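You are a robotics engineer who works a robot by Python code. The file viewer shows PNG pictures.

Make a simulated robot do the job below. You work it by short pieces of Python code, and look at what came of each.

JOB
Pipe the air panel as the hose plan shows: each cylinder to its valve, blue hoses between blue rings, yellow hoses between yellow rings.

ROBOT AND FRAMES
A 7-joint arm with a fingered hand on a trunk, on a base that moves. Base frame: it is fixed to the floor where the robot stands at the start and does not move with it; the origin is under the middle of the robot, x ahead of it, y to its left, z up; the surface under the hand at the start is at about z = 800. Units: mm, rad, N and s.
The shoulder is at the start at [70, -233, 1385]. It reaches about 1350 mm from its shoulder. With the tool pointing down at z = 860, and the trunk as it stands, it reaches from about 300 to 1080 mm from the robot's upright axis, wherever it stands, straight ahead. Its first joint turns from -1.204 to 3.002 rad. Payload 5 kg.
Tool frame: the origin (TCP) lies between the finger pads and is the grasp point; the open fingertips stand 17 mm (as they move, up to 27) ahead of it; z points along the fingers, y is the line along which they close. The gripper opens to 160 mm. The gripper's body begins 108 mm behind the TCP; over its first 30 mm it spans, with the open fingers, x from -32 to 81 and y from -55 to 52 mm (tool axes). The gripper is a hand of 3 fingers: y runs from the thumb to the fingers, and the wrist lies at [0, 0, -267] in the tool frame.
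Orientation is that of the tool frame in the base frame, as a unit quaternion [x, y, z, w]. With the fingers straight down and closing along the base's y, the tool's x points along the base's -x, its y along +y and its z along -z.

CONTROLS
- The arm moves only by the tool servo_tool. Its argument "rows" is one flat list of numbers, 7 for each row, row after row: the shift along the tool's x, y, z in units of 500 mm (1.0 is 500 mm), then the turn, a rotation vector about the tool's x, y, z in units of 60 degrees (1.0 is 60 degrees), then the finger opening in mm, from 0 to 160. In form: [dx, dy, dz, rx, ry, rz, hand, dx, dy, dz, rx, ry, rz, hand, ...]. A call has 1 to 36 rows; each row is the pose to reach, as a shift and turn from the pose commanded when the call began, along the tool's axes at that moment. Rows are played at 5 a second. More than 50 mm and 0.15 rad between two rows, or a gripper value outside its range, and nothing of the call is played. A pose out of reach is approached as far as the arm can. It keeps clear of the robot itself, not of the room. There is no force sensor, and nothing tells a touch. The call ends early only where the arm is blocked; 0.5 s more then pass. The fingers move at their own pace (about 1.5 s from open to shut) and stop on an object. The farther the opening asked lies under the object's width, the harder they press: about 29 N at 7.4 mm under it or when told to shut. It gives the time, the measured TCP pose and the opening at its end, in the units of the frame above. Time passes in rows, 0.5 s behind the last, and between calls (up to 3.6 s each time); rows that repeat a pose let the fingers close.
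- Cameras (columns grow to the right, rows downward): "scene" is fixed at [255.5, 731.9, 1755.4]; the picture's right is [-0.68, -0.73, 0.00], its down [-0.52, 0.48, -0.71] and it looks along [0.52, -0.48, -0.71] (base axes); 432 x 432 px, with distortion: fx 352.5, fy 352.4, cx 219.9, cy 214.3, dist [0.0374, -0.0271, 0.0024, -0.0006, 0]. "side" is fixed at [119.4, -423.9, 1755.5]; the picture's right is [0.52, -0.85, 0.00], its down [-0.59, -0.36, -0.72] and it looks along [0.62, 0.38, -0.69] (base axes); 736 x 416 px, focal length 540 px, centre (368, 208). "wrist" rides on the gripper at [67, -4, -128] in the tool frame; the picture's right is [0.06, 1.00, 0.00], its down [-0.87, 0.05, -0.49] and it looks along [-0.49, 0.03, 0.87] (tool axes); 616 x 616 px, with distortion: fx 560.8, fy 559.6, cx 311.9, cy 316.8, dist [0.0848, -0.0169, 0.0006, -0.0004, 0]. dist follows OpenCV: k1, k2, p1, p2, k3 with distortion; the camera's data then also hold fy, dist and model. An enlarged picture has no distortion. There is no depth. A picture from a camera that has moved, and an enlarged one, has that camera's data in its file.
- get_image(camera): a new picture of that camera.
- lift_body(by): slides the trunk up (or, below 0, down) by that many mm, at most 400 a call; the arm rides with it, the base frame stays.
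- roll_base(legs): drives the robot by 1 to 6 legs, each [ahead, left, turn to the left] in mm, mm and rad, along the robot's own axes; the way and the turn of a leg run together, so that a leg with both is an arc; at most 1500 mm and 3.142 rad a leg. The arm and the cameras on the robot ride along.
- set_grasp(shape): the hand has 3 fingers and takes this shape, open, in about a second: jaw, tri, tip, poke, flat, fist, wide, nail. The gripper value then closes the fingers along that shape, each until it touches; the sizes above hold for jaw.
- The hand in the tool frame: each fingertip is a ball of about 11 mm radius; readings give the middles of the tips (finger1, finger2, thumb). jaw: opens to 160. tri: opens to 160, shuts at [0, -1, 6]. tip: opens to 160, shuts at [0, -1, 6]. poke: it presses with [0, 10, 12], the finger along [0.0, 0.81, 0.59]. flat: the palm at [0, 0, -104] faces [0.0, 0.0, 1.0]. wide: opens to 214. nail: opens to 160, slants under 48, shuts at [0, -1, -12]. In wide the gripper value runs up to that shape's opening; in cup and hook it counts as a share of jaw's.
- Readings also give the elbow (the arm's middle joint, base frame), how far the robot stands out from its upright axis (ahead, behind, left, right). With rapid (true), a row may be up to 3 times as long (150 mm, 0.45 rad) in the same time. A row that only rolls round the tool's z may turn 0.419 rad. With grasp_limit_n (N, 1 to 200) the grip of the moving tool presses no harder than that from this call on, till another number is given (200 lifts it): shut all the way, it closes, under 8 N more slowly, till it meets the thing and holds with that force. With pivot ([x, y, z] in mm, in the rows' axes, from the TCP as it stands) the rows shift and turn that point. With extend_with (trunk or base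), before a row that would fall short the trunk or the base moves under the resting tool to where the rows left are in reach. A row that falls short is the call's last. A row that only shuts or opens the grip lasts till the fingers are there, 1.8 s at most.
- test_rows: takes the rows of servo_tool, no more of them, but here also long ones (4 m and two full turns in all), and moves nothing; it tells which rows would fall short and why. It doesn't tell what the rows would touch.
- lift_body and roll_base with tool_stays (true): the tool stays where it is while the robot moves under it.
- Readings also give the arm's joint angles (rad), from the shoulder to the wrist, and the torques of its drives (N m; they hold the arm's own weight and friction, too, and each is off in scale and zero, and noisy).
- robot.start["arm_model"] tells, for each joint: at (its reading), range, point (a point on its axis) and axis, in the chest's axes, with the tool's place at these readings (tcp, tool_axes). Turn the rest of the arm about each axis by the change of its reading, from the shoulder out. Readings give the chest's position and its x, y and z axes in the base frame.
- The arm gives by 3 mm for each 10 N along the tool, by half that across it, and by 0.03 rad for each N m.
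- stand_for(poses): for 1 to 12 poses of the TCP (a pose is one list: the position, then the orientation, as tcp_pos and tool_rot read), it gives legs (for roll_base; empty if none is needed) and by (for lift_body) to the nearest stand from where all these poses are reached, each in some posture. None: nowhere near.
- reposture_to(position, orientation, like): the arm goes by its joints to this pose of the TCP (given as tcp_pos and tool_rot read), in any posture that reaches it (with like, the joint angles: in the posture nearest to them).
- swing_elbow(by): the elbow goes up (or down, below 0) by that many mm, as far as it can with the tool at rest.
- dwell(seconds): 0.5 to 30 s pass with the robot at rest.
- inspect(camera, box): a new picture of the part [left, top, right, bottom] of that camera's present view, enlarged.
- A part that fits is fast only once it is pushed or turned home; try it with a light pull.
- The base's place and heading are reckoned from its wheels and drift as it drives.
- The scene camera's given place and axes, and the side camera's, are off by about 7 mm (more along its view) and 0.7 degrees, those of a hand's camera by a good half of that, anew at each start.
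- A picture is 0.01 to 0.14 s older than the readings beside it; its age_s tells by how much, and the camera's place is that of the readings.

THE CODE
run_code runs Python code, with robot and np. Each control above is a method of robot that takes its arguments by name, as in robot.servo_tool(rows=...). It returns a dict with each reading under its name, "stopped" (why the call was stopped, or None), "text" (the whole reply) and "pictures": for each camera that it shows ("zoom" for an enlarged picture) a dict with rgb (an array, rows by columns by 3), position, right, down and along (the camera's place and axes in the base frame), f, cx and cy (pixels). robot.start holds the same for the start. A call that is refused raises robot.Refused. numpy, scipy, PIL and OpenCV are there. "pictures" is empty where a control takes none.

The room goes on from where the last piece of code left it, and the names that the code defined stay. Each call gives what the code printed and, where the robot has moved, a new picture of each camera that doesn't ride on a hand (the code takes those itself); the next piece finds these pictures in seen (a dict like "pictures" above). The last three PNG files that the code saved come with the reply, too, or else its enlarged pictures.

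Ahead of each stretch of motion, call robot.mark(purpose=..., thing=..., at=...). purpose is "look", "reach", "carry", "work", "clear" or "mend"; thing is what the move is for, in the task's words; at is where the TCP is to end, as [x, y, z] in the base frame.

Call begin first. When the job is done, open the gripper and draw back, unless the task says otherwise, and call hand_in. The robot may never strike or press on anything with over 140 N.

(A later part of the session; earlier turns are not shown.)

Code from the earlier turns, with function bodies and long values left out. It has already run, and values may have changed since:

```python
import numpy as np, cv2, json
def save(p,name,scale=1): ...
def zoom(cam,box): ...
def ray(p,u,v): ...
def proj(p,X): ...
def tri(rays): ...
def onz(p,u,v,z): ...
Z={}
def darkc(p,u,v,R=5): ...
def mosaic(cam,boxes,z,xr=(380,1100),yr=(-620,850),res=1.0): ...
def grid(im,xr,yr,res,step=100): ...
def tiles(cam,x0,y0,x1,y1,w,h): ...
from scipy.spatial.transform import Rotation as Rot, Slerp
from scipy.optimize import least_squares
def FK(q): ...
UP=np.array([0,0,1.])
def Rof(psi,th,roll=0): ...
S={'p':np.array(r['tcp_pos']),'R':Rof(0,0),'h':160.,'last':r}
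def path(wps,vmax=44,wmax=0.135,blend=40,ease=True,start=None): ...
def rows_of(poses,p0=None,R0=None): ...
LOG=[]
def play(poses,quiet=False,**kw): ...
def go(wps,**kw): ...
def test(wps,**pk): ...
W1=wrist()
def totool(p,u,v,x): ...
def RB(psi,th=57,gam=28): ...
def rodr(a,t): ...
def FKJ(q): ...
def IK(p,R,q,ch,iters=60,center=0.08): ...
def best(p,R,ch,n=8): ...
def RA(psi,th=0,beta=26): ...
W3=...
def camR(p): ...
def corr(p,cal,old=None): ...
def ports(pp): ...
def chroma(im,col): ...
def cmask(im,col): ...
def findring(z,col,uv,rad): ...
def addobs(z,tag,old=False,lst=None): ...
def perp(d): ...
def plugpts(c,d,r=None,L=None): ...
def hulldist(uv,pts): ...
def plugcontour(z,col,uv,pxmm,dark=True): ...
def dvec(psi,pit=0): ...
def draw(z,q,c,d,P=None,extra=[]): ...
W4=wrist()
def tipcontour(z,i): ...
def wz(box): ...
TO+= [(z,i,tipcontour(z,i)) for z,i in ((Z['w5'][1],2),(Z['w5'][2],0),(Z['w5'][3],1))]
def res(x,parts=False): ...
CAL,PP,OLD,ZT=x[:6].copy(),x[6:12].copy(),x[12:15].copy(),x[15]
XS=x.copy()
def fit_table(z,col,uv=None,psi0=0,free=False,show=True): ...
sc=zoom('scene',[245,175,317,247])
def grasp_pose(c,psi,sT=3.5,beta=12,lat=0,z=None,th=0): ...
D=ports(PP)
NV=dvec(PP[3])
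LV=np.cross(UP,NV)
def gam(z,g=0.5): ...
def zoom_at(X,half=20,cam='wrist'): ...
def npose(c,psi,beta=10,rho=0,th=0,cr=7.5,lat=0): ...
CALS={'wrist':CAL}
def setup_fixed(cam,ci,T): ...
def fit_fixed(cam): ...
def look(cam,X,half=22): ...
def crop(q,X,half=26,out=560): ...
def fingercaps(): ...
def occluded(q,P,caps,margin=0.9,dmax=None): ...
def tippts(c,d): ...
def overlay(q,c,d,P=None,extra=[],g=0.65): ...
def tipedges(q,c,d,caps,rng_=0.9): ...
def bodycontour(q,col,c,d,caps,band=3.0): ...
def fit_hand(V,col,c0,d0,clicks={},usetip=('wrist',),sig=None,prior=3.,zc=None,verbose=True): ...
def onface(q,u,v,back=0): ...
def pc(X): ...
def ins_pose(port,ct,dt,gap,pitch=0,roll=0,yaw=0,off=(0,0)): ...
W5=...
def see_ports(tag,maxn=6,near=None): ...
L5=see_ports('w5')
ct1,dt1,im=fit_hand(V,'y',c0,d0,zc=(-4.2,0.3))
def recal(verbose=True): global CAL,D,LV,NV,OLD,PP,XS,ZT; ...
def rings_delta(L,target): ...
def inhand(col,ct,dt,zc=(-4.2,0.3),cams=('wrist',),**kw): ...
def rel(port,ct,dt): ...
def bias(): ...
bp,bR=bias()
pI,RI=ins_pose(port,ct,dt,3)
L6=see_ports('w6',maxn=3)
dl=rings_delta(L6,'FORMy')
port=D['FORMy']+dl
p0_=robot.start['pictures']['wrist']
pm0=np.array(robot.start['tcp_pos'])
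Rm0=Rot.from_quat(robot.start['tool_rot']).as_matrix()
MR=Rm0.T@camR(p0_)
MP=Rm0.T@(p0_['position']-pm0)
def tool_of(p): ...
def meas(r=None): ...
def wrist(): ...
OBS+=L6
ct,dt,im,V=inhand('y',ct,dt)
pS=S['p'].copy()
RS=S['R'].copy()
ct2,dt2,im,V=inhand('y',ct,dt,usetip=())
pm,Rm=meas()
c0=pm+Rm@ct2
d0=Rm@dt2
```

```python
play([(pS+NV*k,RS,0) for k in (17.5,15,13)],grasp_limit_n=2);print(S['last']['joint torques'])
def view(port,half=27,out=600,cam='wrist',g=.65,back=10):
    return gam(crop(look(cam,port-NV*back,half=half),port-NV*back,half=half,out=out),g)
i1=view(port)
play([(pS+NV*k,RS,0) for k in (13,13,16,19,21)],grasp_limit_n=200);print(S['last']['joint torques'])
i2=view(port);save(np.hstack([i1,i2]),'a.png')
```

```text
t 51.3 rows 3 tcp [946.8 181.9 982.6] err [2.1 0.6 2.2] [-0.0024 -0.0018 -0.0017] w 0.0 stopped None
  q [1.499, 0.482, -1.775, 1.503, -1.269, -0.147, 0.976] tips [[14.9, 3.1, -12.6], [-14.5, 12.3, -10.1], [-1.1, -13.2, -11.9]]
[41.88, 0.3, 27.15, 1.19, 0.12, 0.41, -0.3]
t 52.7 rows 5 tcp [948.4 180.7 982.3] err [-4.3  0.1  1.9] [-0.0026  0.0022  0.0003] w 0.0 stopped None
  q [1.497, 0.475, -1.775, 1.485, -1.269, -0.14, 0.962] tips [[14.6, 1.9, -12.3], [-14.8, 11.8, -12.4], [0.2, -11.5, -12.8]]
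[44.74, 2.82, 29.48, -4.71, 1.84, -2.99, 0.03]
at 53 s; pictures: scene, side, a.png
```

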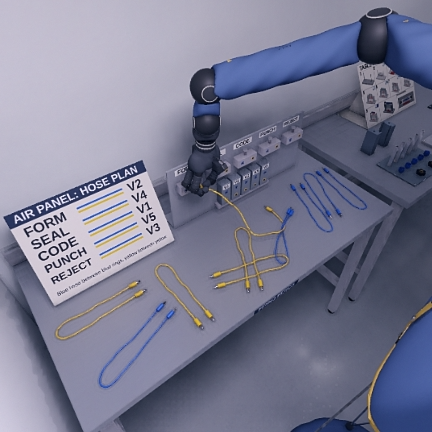

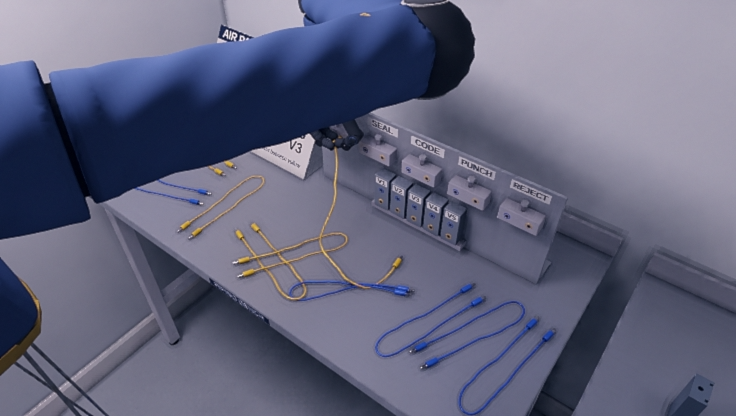

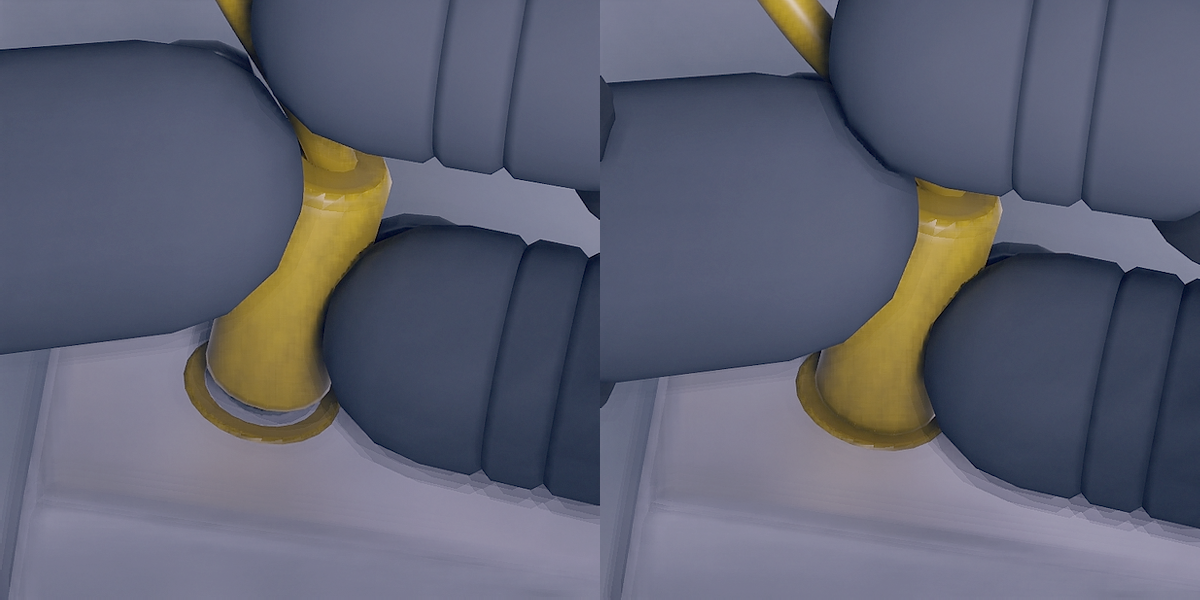

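```python
play([(pS+NV*k+UP*1.0,RS,0) for k in (17,13.5)]);print(S['last']['joint torques'])
save(view(port),'a.png')
```

```text
t 53.5 rows 2 tcp [948.3 181.4 981. ] err [ 3.1  0.2 -0.4] [-0.0004 -0.0018 -0.0016] w 0.0 stopped None
  q [1.499, 0.482, -1.772, 1.501, -1.271, -0.147, 0.974] tips [[14.6, 1.9, -12.3], [-15.2, 11.5, -10.3], [-0.2, -12.4, -11.7]]
[39.22, 0.73, 25.5, 2.29, -0.61, 1.77, -0.29]
at 53 s; pictures: scene, side, a.png
```

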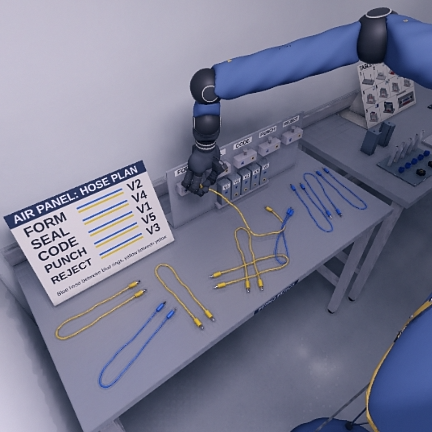

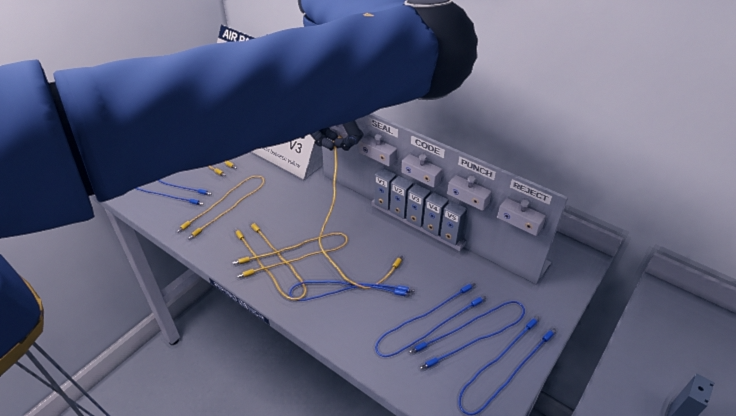

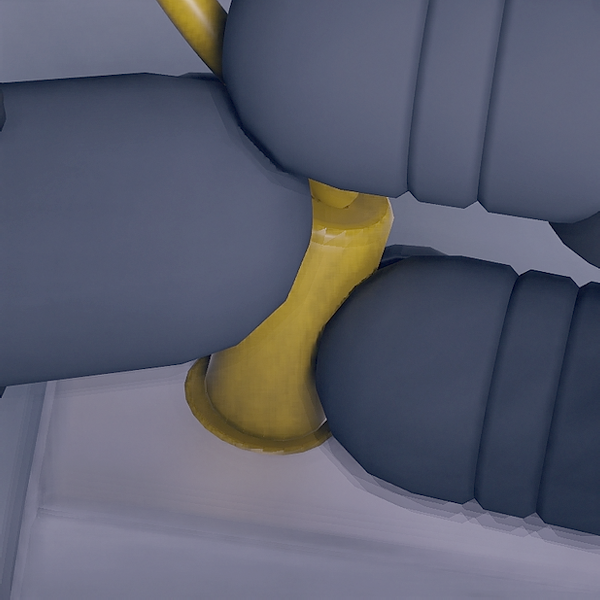

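```python
for cam in ('side','scene'): fit_fixed(cam)
def benchmap(cam,xr=(580,980),yr=(-460,600),res_=0.7,z=None):
    full=robot.get_image(camera=cam)['pictures'][cam];H,W=full['rgb'].shape[:2];q=corr(full,CALS[cam]);z=z or ZT+4
    g=np.array([[x_,y_,z] for x_ in np.linspace(*xr,12) for y_ in np.linspace(*yr,24)]);uv=proj(q,g);w,h=W/4,H/4;T=[]
    todo=uv[(uv[:,0]>0)&(uv[:,0]<W)&(uv[:,1]>0)&(uv[:,1]<H)]
    x0,y0=np.clip(todo.min(0)-6,0,None);x1,y1=todo.max(0)+6
    for yy in np.arange(y0,y1,h*.92):
        for xx in np.arange(x0,x1,w*.92):
            if ((todo[:,0]>xx-25)&(todo[:,0]<xx+w+25)&(todo[:,1]>yy-25)&(todo[:,1]<yy+h+25)).any():
                a,b=min(xx,W-w),min(yy,H-h);T.append(corr(zoom(cam,[a,b,a+w,b+h]),CALS[cam]))
    m=mosaic(cam,T,z,xr,yr,res_);im=gam(m,.8).copy()
    for x_ in range(int(np.ceil(xr[0]/50))*50,xr[1],50):
        r_=int((xr[1]-x_)/res_);cv2.putText(im,str(x_),(2,r_+4),0,0.45,(255,60,60),1)
        for y_ in range(int(np.ceil(yr[0]/50))*50,yr[1],50): cv2.drawMarker(im,(int((yr[1]-y_)/res_),r_),(255,255,255),0,7,1)
    for y_ in range(int(np.ceil(yr[0]/50))*50,yr[1],50): cv2.putText(im,str(y_),(int((yr[1]-y_)/res_)-14,12),0,0.45,(255,60,60),1)
    return im
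def locate(cam,xy,psi,col):
    X=np.array([xy[0],xy[1],ZT+6.]);q=crop(look(cam,X,half=32),X,half=32,out=560);s=q['f']/((X-q['position'])@q['along'])
    P=plugcontour(q,col,np.array([280,280.]),s,dark=(cam=='wrist'));X=onz(q,*P.mean(0),ZT+6)
    def f(v): return hulldist(proj(q,plugpts(np.array([v[0],v[1],ZT+6]),dvec(v[2]))),P)/s/0.2
    so=min((least_squares(f,[X[0],X[1],np.radians(psi+k)],loss='soft_l1',x_scale=[1,1,.05]) for k in (-20,0,20)),key=lambda t:t.cost)
    so=least_squares(f,so.x,loss='cauchy',x_scale=[1,1,.05]);v=so.x
    c=np.array([v[0],v[1],ZT+6]);print(cam,'plug',c.round(1),'psi %.1f'%np.degrees(v[2]),'med res mm %.2f'%(np.median(np.abs(so.fun))*0.2))
    return c,np.degrees(v[2]),overlay(q,c,dvec(v[2]),P)
save(benchmap('side',(600,960),(-250,350),0.5),'m1.png')
# box on the hand's front
qs_=corr(sc,CALS['scene']);pw,Rw=tool_of(Z['w5'][0])
pts=np.array([(189,219),(243,209),(261,239),(205,248),(181,297),(197,329),(250,322)])/2
def fb(v):
    xo,xi,y0,y1,zt,zb=v
    C=np.array([[xo,y0,zt],[xi,y0,zt],[xi,y1,zt],[xo,y1,zt],[xo,y0,zb],[xo,y1,zb],[xi,y1,zb]])
    w=np.array([1,.1,.3,1,1,1,.3])[:,None]
    return np.r_[((proj(qs_,pw+C@Rw.T)-pts)*w).ravel(),(y0+y1)*2]
print(least_squares(fb,[-50,-32,-12,12,-165,-135]).x.round(1))
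```

```text
side [-0.9531  0.1156  2.18   -0.0005 -0.0044 -0.0117] port rms 0.51 plug 1.38
scene [-4.8993 -0.5304  8.1211 -0.0044 -0.0026 -0.0005] port rms 0.2 plug 1.08
[ -46.3  -30.6   -6.5    6.5 -154.6 -124.8]
at 53 s; pictures: m1.png
```

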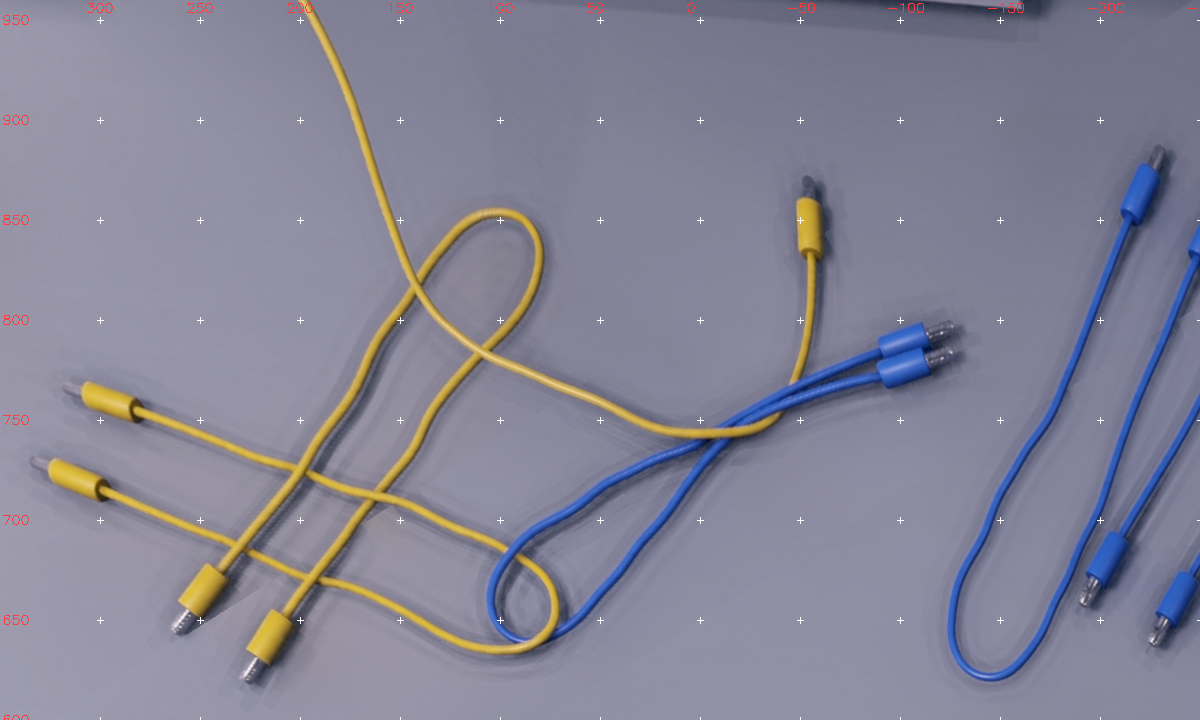

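```python
cB,psiB,im=locate('side',(846,-54),3,'y')
pG,RG=npose(cB,psiB,beta=9,th=4,cr=7)
robot.mark(purpose='clear',thing='yellow plug in FORM',at=(S['p']+UP*30-NV*15).round().tolist())
p1=pS+NV*15.5+UP*1.5
play([(p1,RS,22)])
robot.mark(purpose='reach',thing='yellow hose, second end',at=pG.round().tolist())
wp=[(p1+UP*28-NV*6,RS,22),(p1+UP*35-NV*65-LV*60,RS,22),(pG+[0,25,140],RG,22),(pG+UP*45,RG,22)]
t=test(wp,blend=25)
if 'fall short' not in t['text']:
    go(wp,blend=25)
    cB2,psiB2,im2=locate('wrist',cB[:2],psiB,'y');save(np.hstack([im,im2]),'a.png')
    save(np.hstack([view(D['FORMy'],cam=c_,half=40) for c_ in ('side','scene')]),'b.png')
```

```text
side plug [843.8 -55.6 806.2] psi 2.7 med res mm 0.06
t 54.2 rows 1 tcp [947.  181.5 981.7] err [-0.2  0.5 -0.2] [-0.0005  0.0002  0.0004] w 17.3 stopped None
  q [1.499, 0.478, -1.78, 1.496, -1.264, -0.143, 0.972] tips [[14.6, 20.5, -12.6], [-14.8, 21.9, -12.1], [0.3, -22.8, -12.5]]
every row is in reach
fingertips at the last pose, as now bent (base frame): [[812.0, -38.0, 854.0], [841.0, -31.0, 856.0], [835.0, -79.0, 858.0]]
t 57.3 rows 11 tcp [832.  -56.2 844.5] err [ 0.6 -0.3  0.1] [ 0.0002 -0.0023 -0.0034] w 22.3 stopped None
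  q [1.386, 0.846, -1.925, 1.648, -1.033, -0.211, 0.578] tips [[14.5, 22.1, -11.3], [-14.8, 21.8, -11.7], [0.3, -22.8, -12.5]]
wrist plug [843.9 -56.6 806.2] psi 2.4 med res mm 0.04
at 57 s; pictures: scene, side, a.png, b.png
```

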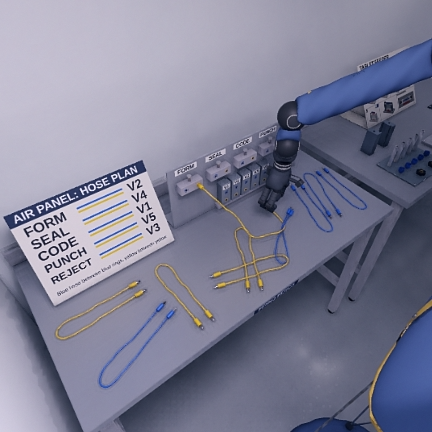

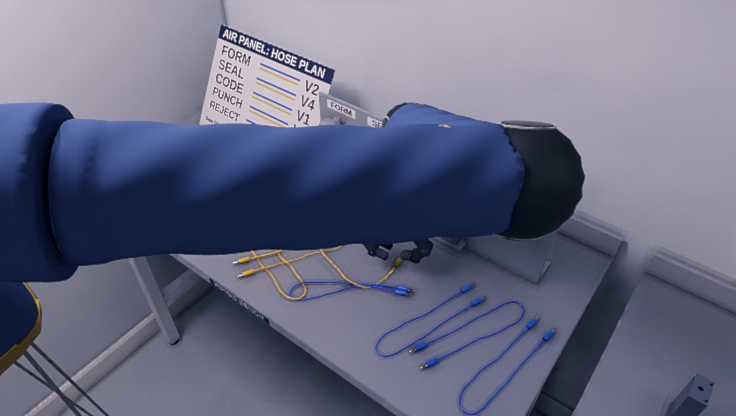

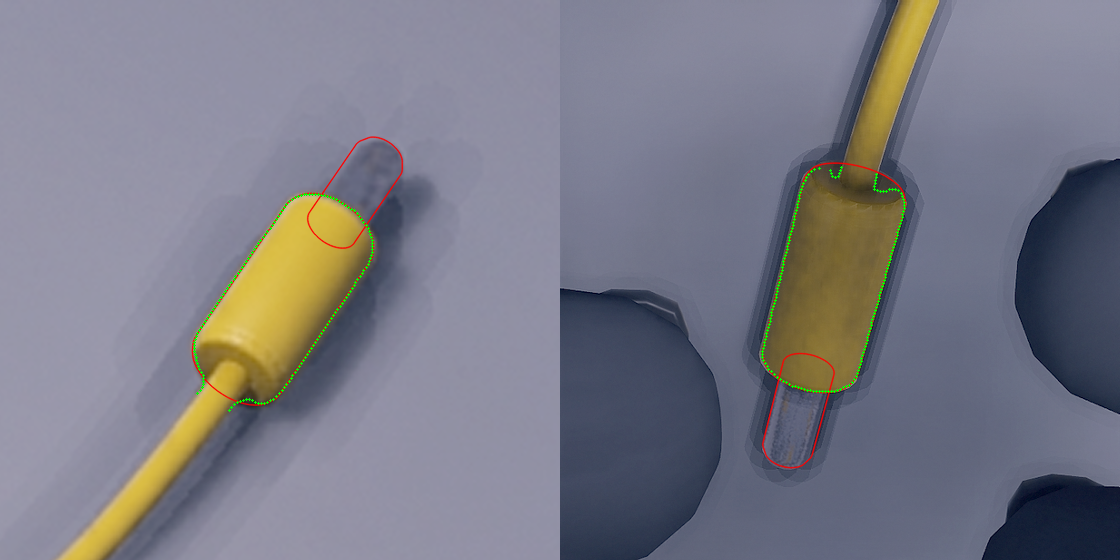

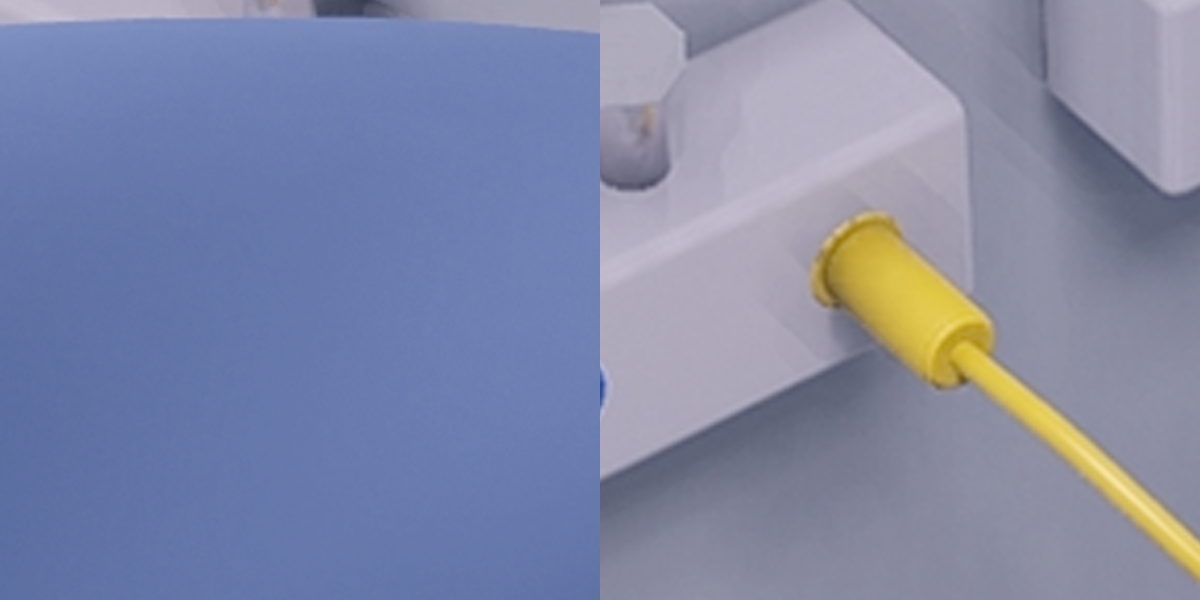

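```python
def pick(c,psi,beta=9,th=4,rho=0,cr=6.5,press=1.3,op=22,lat=0,lift=(5,13,21,30),force=6):
    p,R=npose(c,psi,beta=beta,th=th,rho=rho,cr=cr,lat=lat)
    bp=S['p']-meas()[0];p[:2]+=bp[:2]
    low=lambda g:max((R@np.array(v))[2]*-1 for v in ([22,g-1.5,0],[-22,g-1.5,0],[7,-g-1.5,0],[-7,-g-1.5,0]))
    pa=p.copy();pa[2]=ZT-0.5+low(13)-0.3;pb=p.copy();pb[2]=ZT-0.5+low(4.5)-press
    ps=path([(pa+UP*16,R,op),(pa,R,op)],vmax=22,blend=10) if S['p'][2]>pa[2]+22 else path([(pa,R,op)],vmax=12)
    play(ps+[(pb,R,op),(pb,R,0),(pb,R,0)],grasp_limit_n=force)
    return pb,R
robot.mark(purpose='reach',thing='yellow hose, second end',at=pG.round().tolist())
pb,R=pick(cB2,psiB2)
i1=gam(wz([220,240,420,440]),.65)
robot.mark(purpose='carry',thing='yellow hose, second end to V2',at=(D['V2y']-NV*25).round().tolist())
play([(pb+UP*dz,R,0) for dz in (5,13,22,32)])
CT0=np.array([-13.5,-2,-3.6]);DT0=np.array([-np.cos(.14),-np.sin(.14),0.1]);DT0/=np.linalg.norm(DT0)
ct,dt,im,V=inhand('y',CT0,DT0);save(im,'a.png');save(i1,'b.png')
```

```text
t 60.1 rows 7 tcp [831.2 -56.  800.4] err [0.7 0.5 0.4] [ 0.0002 -0.0023  0.0018] w 1.2 stopped None
  q [1.335, 0.819, -1.944, 1.59, -0.969, -0.223, 0.548] tips [[15.5, 6.5, -12.0], [-14.8, 11.6, -12.8], [-0.4, -15.4, -12.8]]
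t 61.3 rows 4 tcp [830.3 -56.6 832.2] err [-0.2 -0.1  0.2] [ 0.0025 -0.0041 -0.0021] w 0.8 stopped None
  q [1.368, 0.843, -1.925, 1.635, -1.016, -0.22, 0.567] tips [[15.3, 6.9, -11.3], [-14.8, 11.6, -12.8], [-0.4, -15.4, -12.8]]
in hand c [-13.97  -3.22  -3.59] beta 5.9 dip 3.7 tip [-39.28  -5.82  -1.96] z@pinch -4.0 | world yaw 5.5 pitch 0.4 off [[-0.0, -0.0]]
at 61 s; pictures: scene, side, a.png, b.png
```

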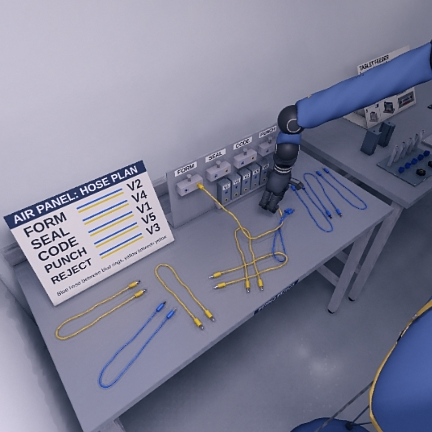

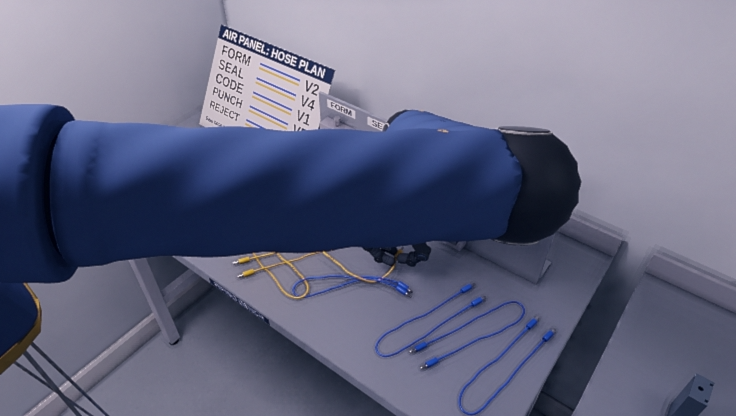

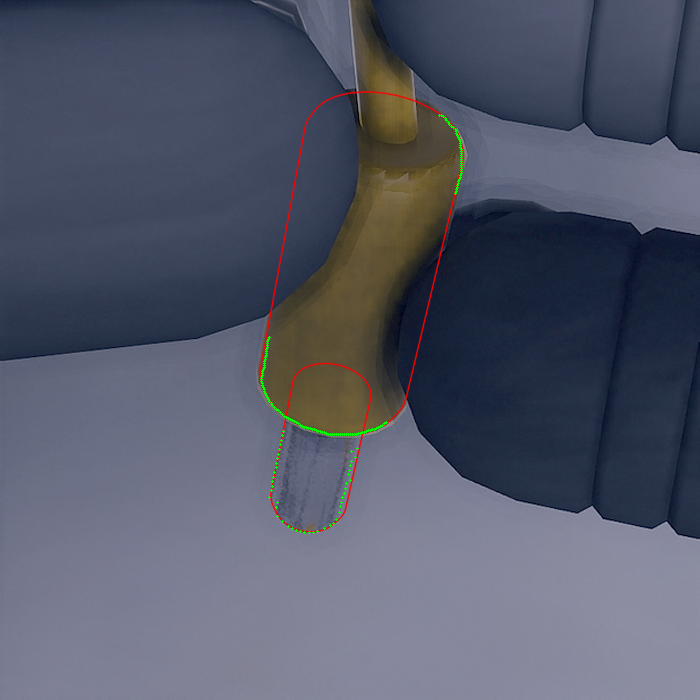

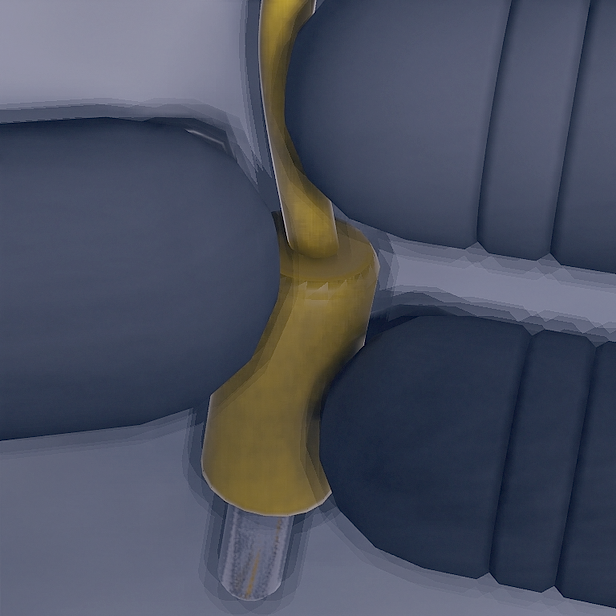

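```python
def measure(name,col,ct,dt,tag=None,zc=(-4.2,0.3),maxn=4,**kw):
    L=see_ports(tag or f'm{len(LOG)}',maxn=maxn);OBS.extend(L)
    dl=rings_delta(L,name);port=D[name]+dl
    ct,dt,im,V=inhand(col,ct,dt,zc=zc,**kw);print('port shift',pc(PP[:3]+dl).round(2));rel(port,ct,dt)
    return port,ct,dt,im
pI,RI=ins_pose(D['V2y'],ct,dt,10,pitch=3,roll=-3)
wp=[(pI-NV*35+UP*3,RI,0),(pI,RI,0)]
t=test(wp)
if 'fall short' not in t['text']:
    go(wp,vmax=25,blend=25,grasp_limit_n=200)
    port,ct,dt,im=measure('V2y','y',ct,dt);save(im,'a.png');save(gam(wrist(),.7),'w.png',1.2)
    save(gam(zoom('scene',[190,140,300,250]),.7),'c.png',2)
```

```text
every row is in reach
fingertips at the last pose, as now bent (base frame): [[892.0, 25.0, 852.0], [921.0, 29.0, 855.0], [907.0, 3.0, 856.0]]
t 63.3 rows 7 tcp [908.5  17.1 841.5] err [ 0.7 -0.3 -0.5] [0.0004 0.0013 0.0046] w 0.1 stopped None
  q [1.379, 0.658, -1.892, 1.494, -1.089, -0.244, 0.813] tips [[14.6, 1.9, -12.4], [-14.9, 10.8, -9.8], [0.1, -13.1, -13.5]]
   V2y seen minus model on face (left,up): [ 0.95 -0.72]
   V1y seen minus model on face (left,up): [ 1.18 -1.13]
   V2b seen minus model on face (left,up): [ 0.83 -0.84]
in hand c [-13.25  -1.97  -3.52] beta 7.9 dip 4.9 tip [-38.41  -5.48  -1.33] z@pinch -4.0 | world yaw -7.0 pitch 1.7 off [[0.0, -0.0]]
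port shift [-0.23  0.92 -0.59]
tip vs port: depth -11.2 left 0.64 up -2.21 | yaw -1.9 pitch 1.7
at 63 s; pictures: scene, side, a.png, w.png, c.png
```

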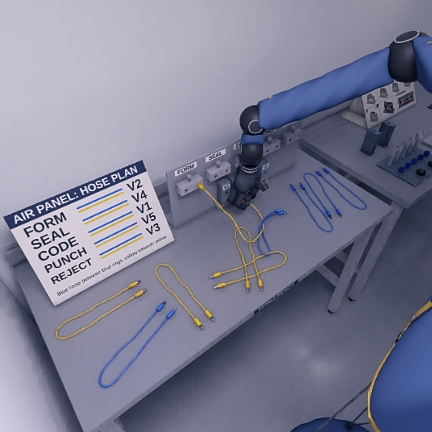

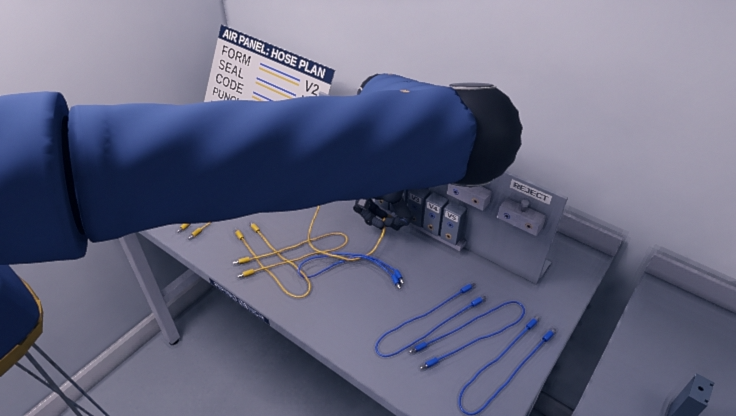

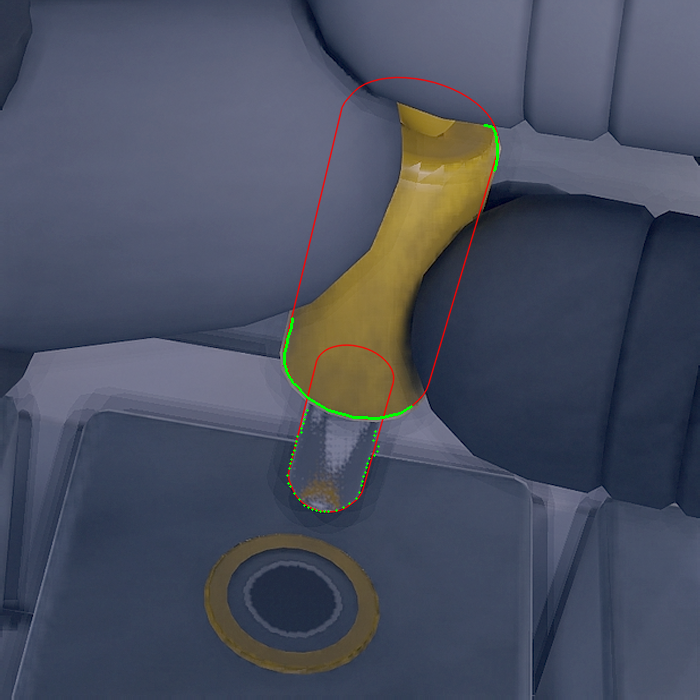

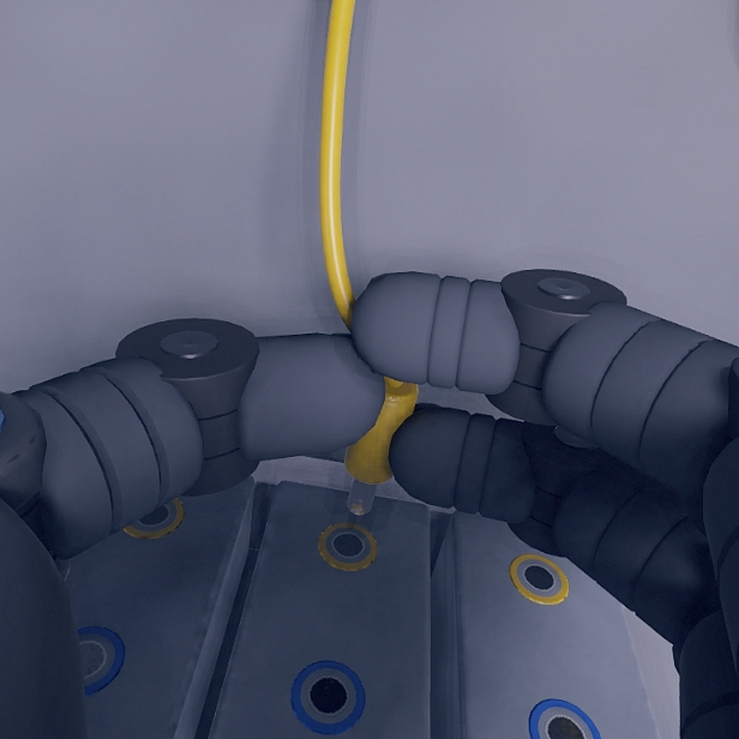

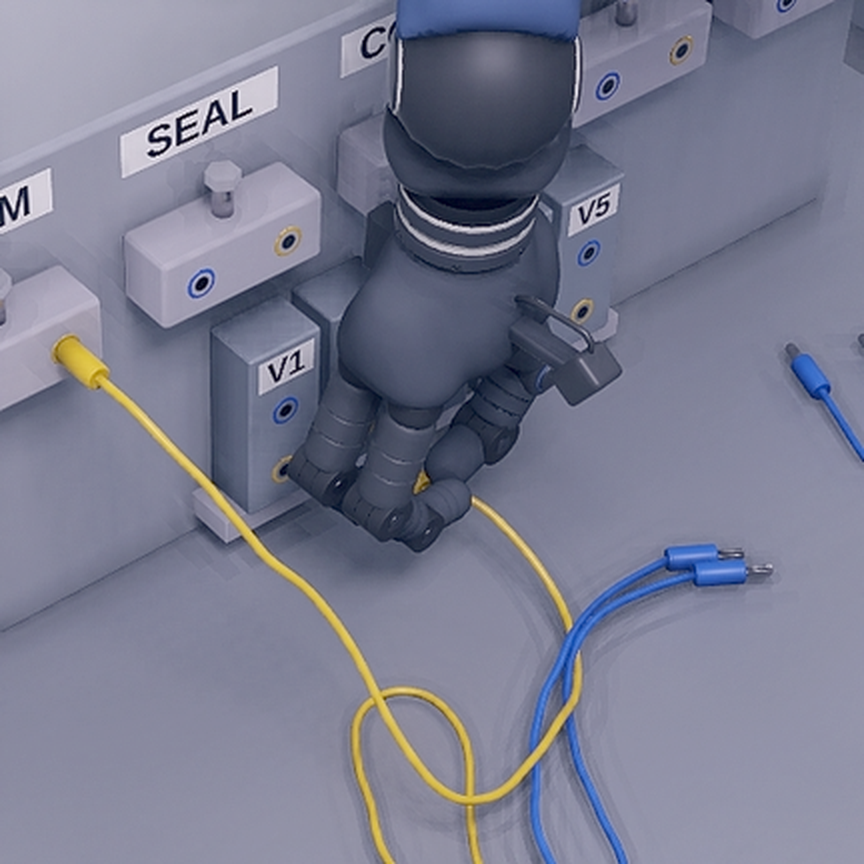

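```python
def cmd_for(p,R):
    """command that brings the camera-measured tool to (p,R)"""
    pm,Rm=meas();return S['p']+(p-pm),(R@Rm.T)@S['R']
def enter(port,ct,dt,depths,pitch=0,roll=0,yaw=0,off=(0,0),**kw):
    p0,R0=cmd_for(*ins_pose(port,ct,dt,0,pitch=pitch,roll=roll,yaw=yaw,off=off));S['ins']=(p0,R0)
    S['tq0']=np.array(S['last']['joint torques'])
    r=play([(p0+NV*k,R0,0) for k in depths],**kw);print('  dtorque',(np.array(r['joint torques'])-S['tq0']).round(1));return r
def more(depths,h=0,off=(0,0),**kw):
    p0,R0=S['ins'];r=play([(p0+NV*k+LV*off[0]+UP*off[1],R0,h) for k in depths],**kw);print('  dtorque',(np.array(r['joint torques'])-S['tq0']).round(1));return r
robot.mark(purpose='work',thing='push the yellow plug into V2',at=(S['p']+NV*24).round().tolist())
enter(port,ct,dt,(-5,-2,2,6),pitch=2,roll=-3)
rel(port,ct,dt);save(view(port),'a.png')
```

```text
t 64.6 rows 4 tcp [924.6  15.1 844.1] err [-0.2  1.1  0.1] [0.001  0.0039 0.    ] w 0.1 stopped None
  q [1.382, 0.648, -1.888, 1.456, -1.08, -0.225, 0.757] tips [[14.4, 1.7, -11.8], [-14.9, 10.8, -9.8], [-0.6, -13.6, -12.6]]
  dtorque [ 3.2  1.   1.  -3.3  0.3 -1.3 -0.2]
tip vs port: depth 5.8 left -0.22 up 0.12 | yaw -0.4 pitch 1.9
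at 65 s; pictures: scene, side, a.png
```

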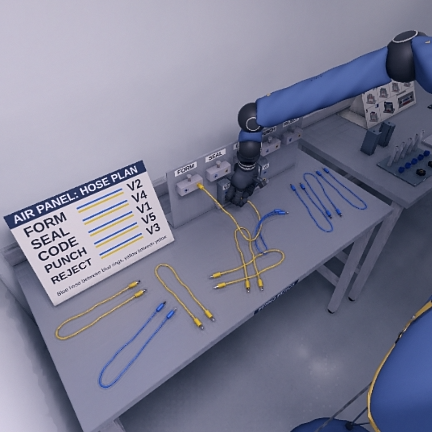

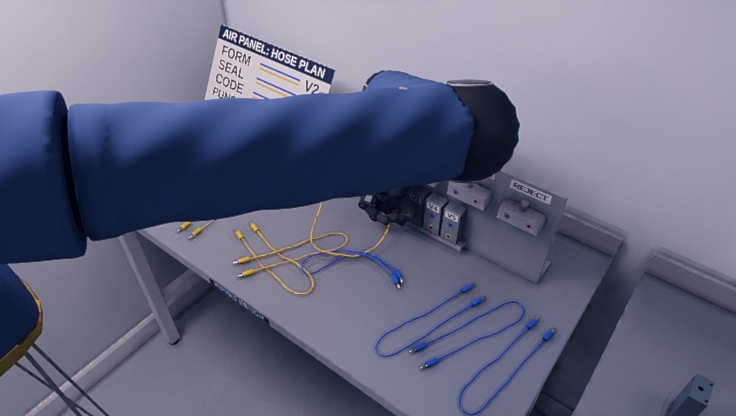

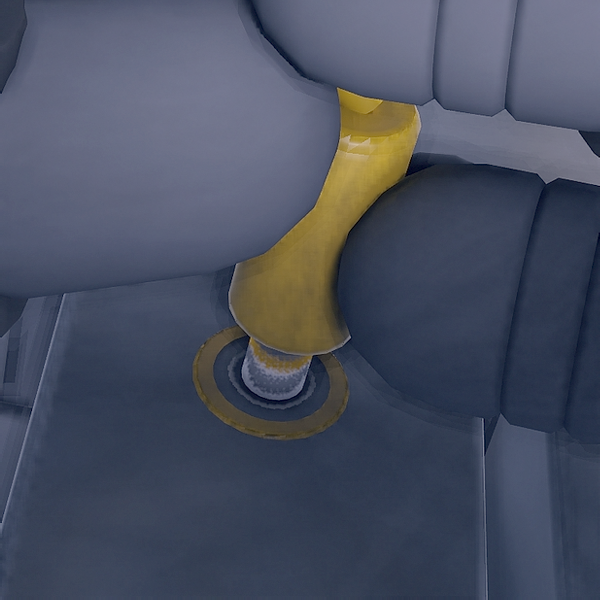

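```python
more((9.5,13,16));rel(port,ct,dt);save(view(port),'a.png')
save(gam(zoom('scene',[205,145,285,225]),.7),'c.png',2)
```

```text
t 66.1 rows 3 tcp [931.1  13.7 843. ] err [-3.7  0.6 -1. ] [0.0009 0.0019 0.0021] w 0.1 stopped None
  q [1.381, 0.639, -1.887, 1.431, -1.079, -0.216, 0.742] tips [[14.6, 1.5, -12.1], [-14.9, 10.8, -9.8], [-0.6, -13.6, -12.6]]
  dtorque [ 5.9  0.2  2.2 -5.9  1.3 -2.4 -0. ]
tip vs port: depth 12.6 left -0.31 up -0.66 | yaw -0.2 pitch 1.9
at 66 s; pictures: scene, side, a.png, c.png
```

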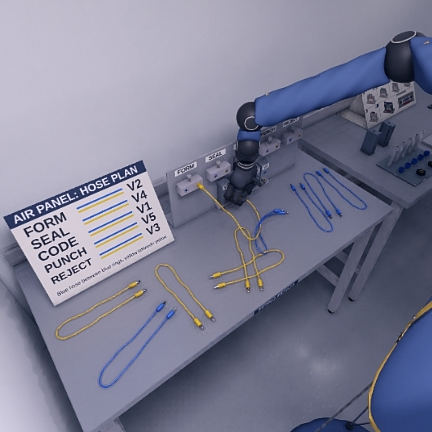

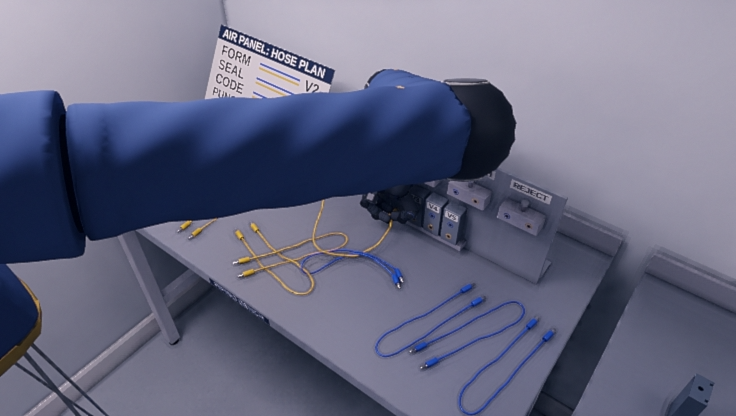

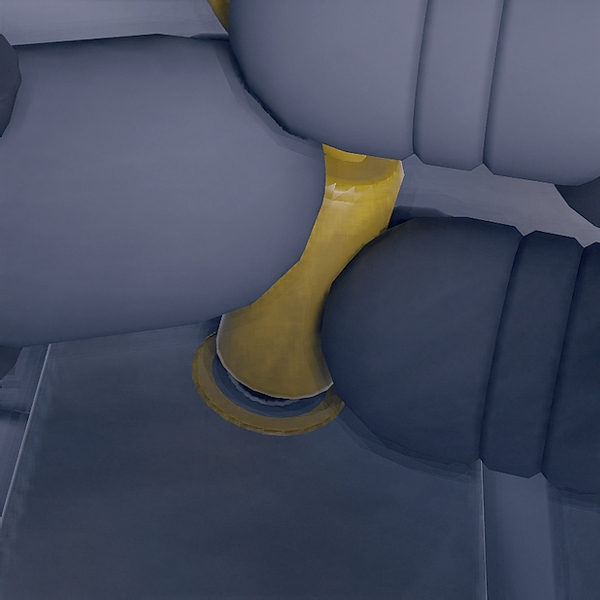

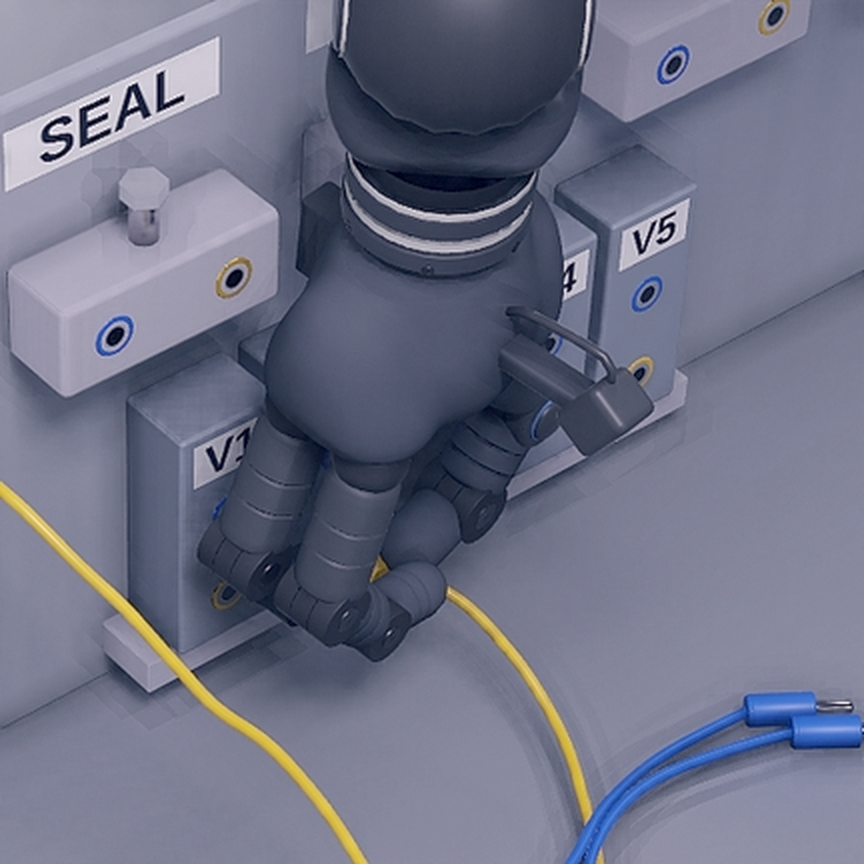

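```python
def fclear(port):
    pm,Rm=meas();t=np.array(S['last']['fingertips'])[1];print('front finger to face %.1f'%((port-(pm+Rm@t))@NV-11))
fclear(port)
more((17.5,18.5));fclear(port);rel(port,ct,dt);save(view(port),'a.png')
```

```text
front finger to face 2.7
t 66.8 rows 2 tcp [933.8  13.7 843.7] err [-3.5  0.8 -0.3] [0.0029 0.004  0.0022] w 0.1 stopped None
  q [1.381, 0.637, -1.887, 1.424, -1.079, -0.215, 0.74] tips [[14.6, 1.5, -12.1], [-14.9, 10.8, -9.8], [-0.6, -13.6, -12.6]]
  dtorque [ 6.  -0.1  4.6 -6.   1.6 -2.6 -0.1]
front finger to face 0.8
tip vs port: depth 14.5 left -0.52 up 0.12 | yaw -0.2 pitch 1.9
at 67 s; pictures: scene, side, a.png
```

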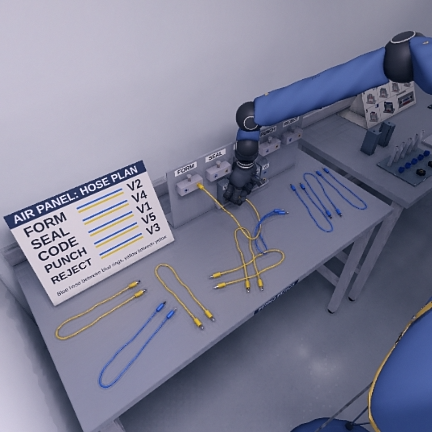

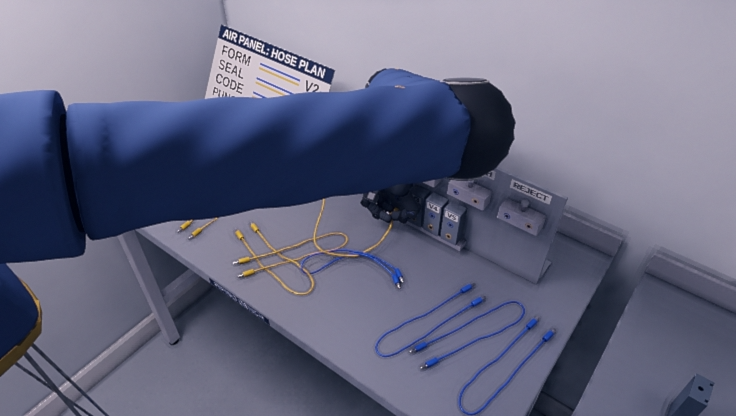

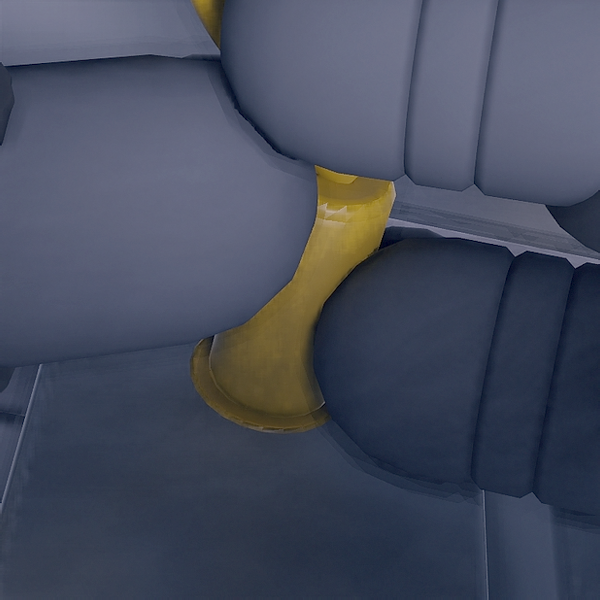

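```python
more((20,15,12.5));i1=view(port)
save(benchmap('side',(580,900),(-150,560),0.55),'m1.png')
c,psi,im=locate('side',(662,248),148,'y');save(np.hstack([i1[:560,:560],im]),'a.png')
```

```text
t 67.8 rows 3 tcp [933.6  14.1 844.1] err [2.3 0.7 0.1] [ 0.0011 -0.0021  0.0002] w 0.1 stopped None
  q [1.391, 0.637, -1.902, 1.435, -1.07, -0.213, 0.752] tips [[14.6, 1.5, -12.1], [-14.7, 10.7, -9.6], [-0.6, -13.6, -12.6]]
  dtorque [-0.1 -0.6 -2.9  1.1 -0.8  0.8 -0.1]
side plug [664.1 246.2 806.2] psi 141.3 med res mm 0.17
at 68 s; pictures: scene, side, m1.png, a.png
```

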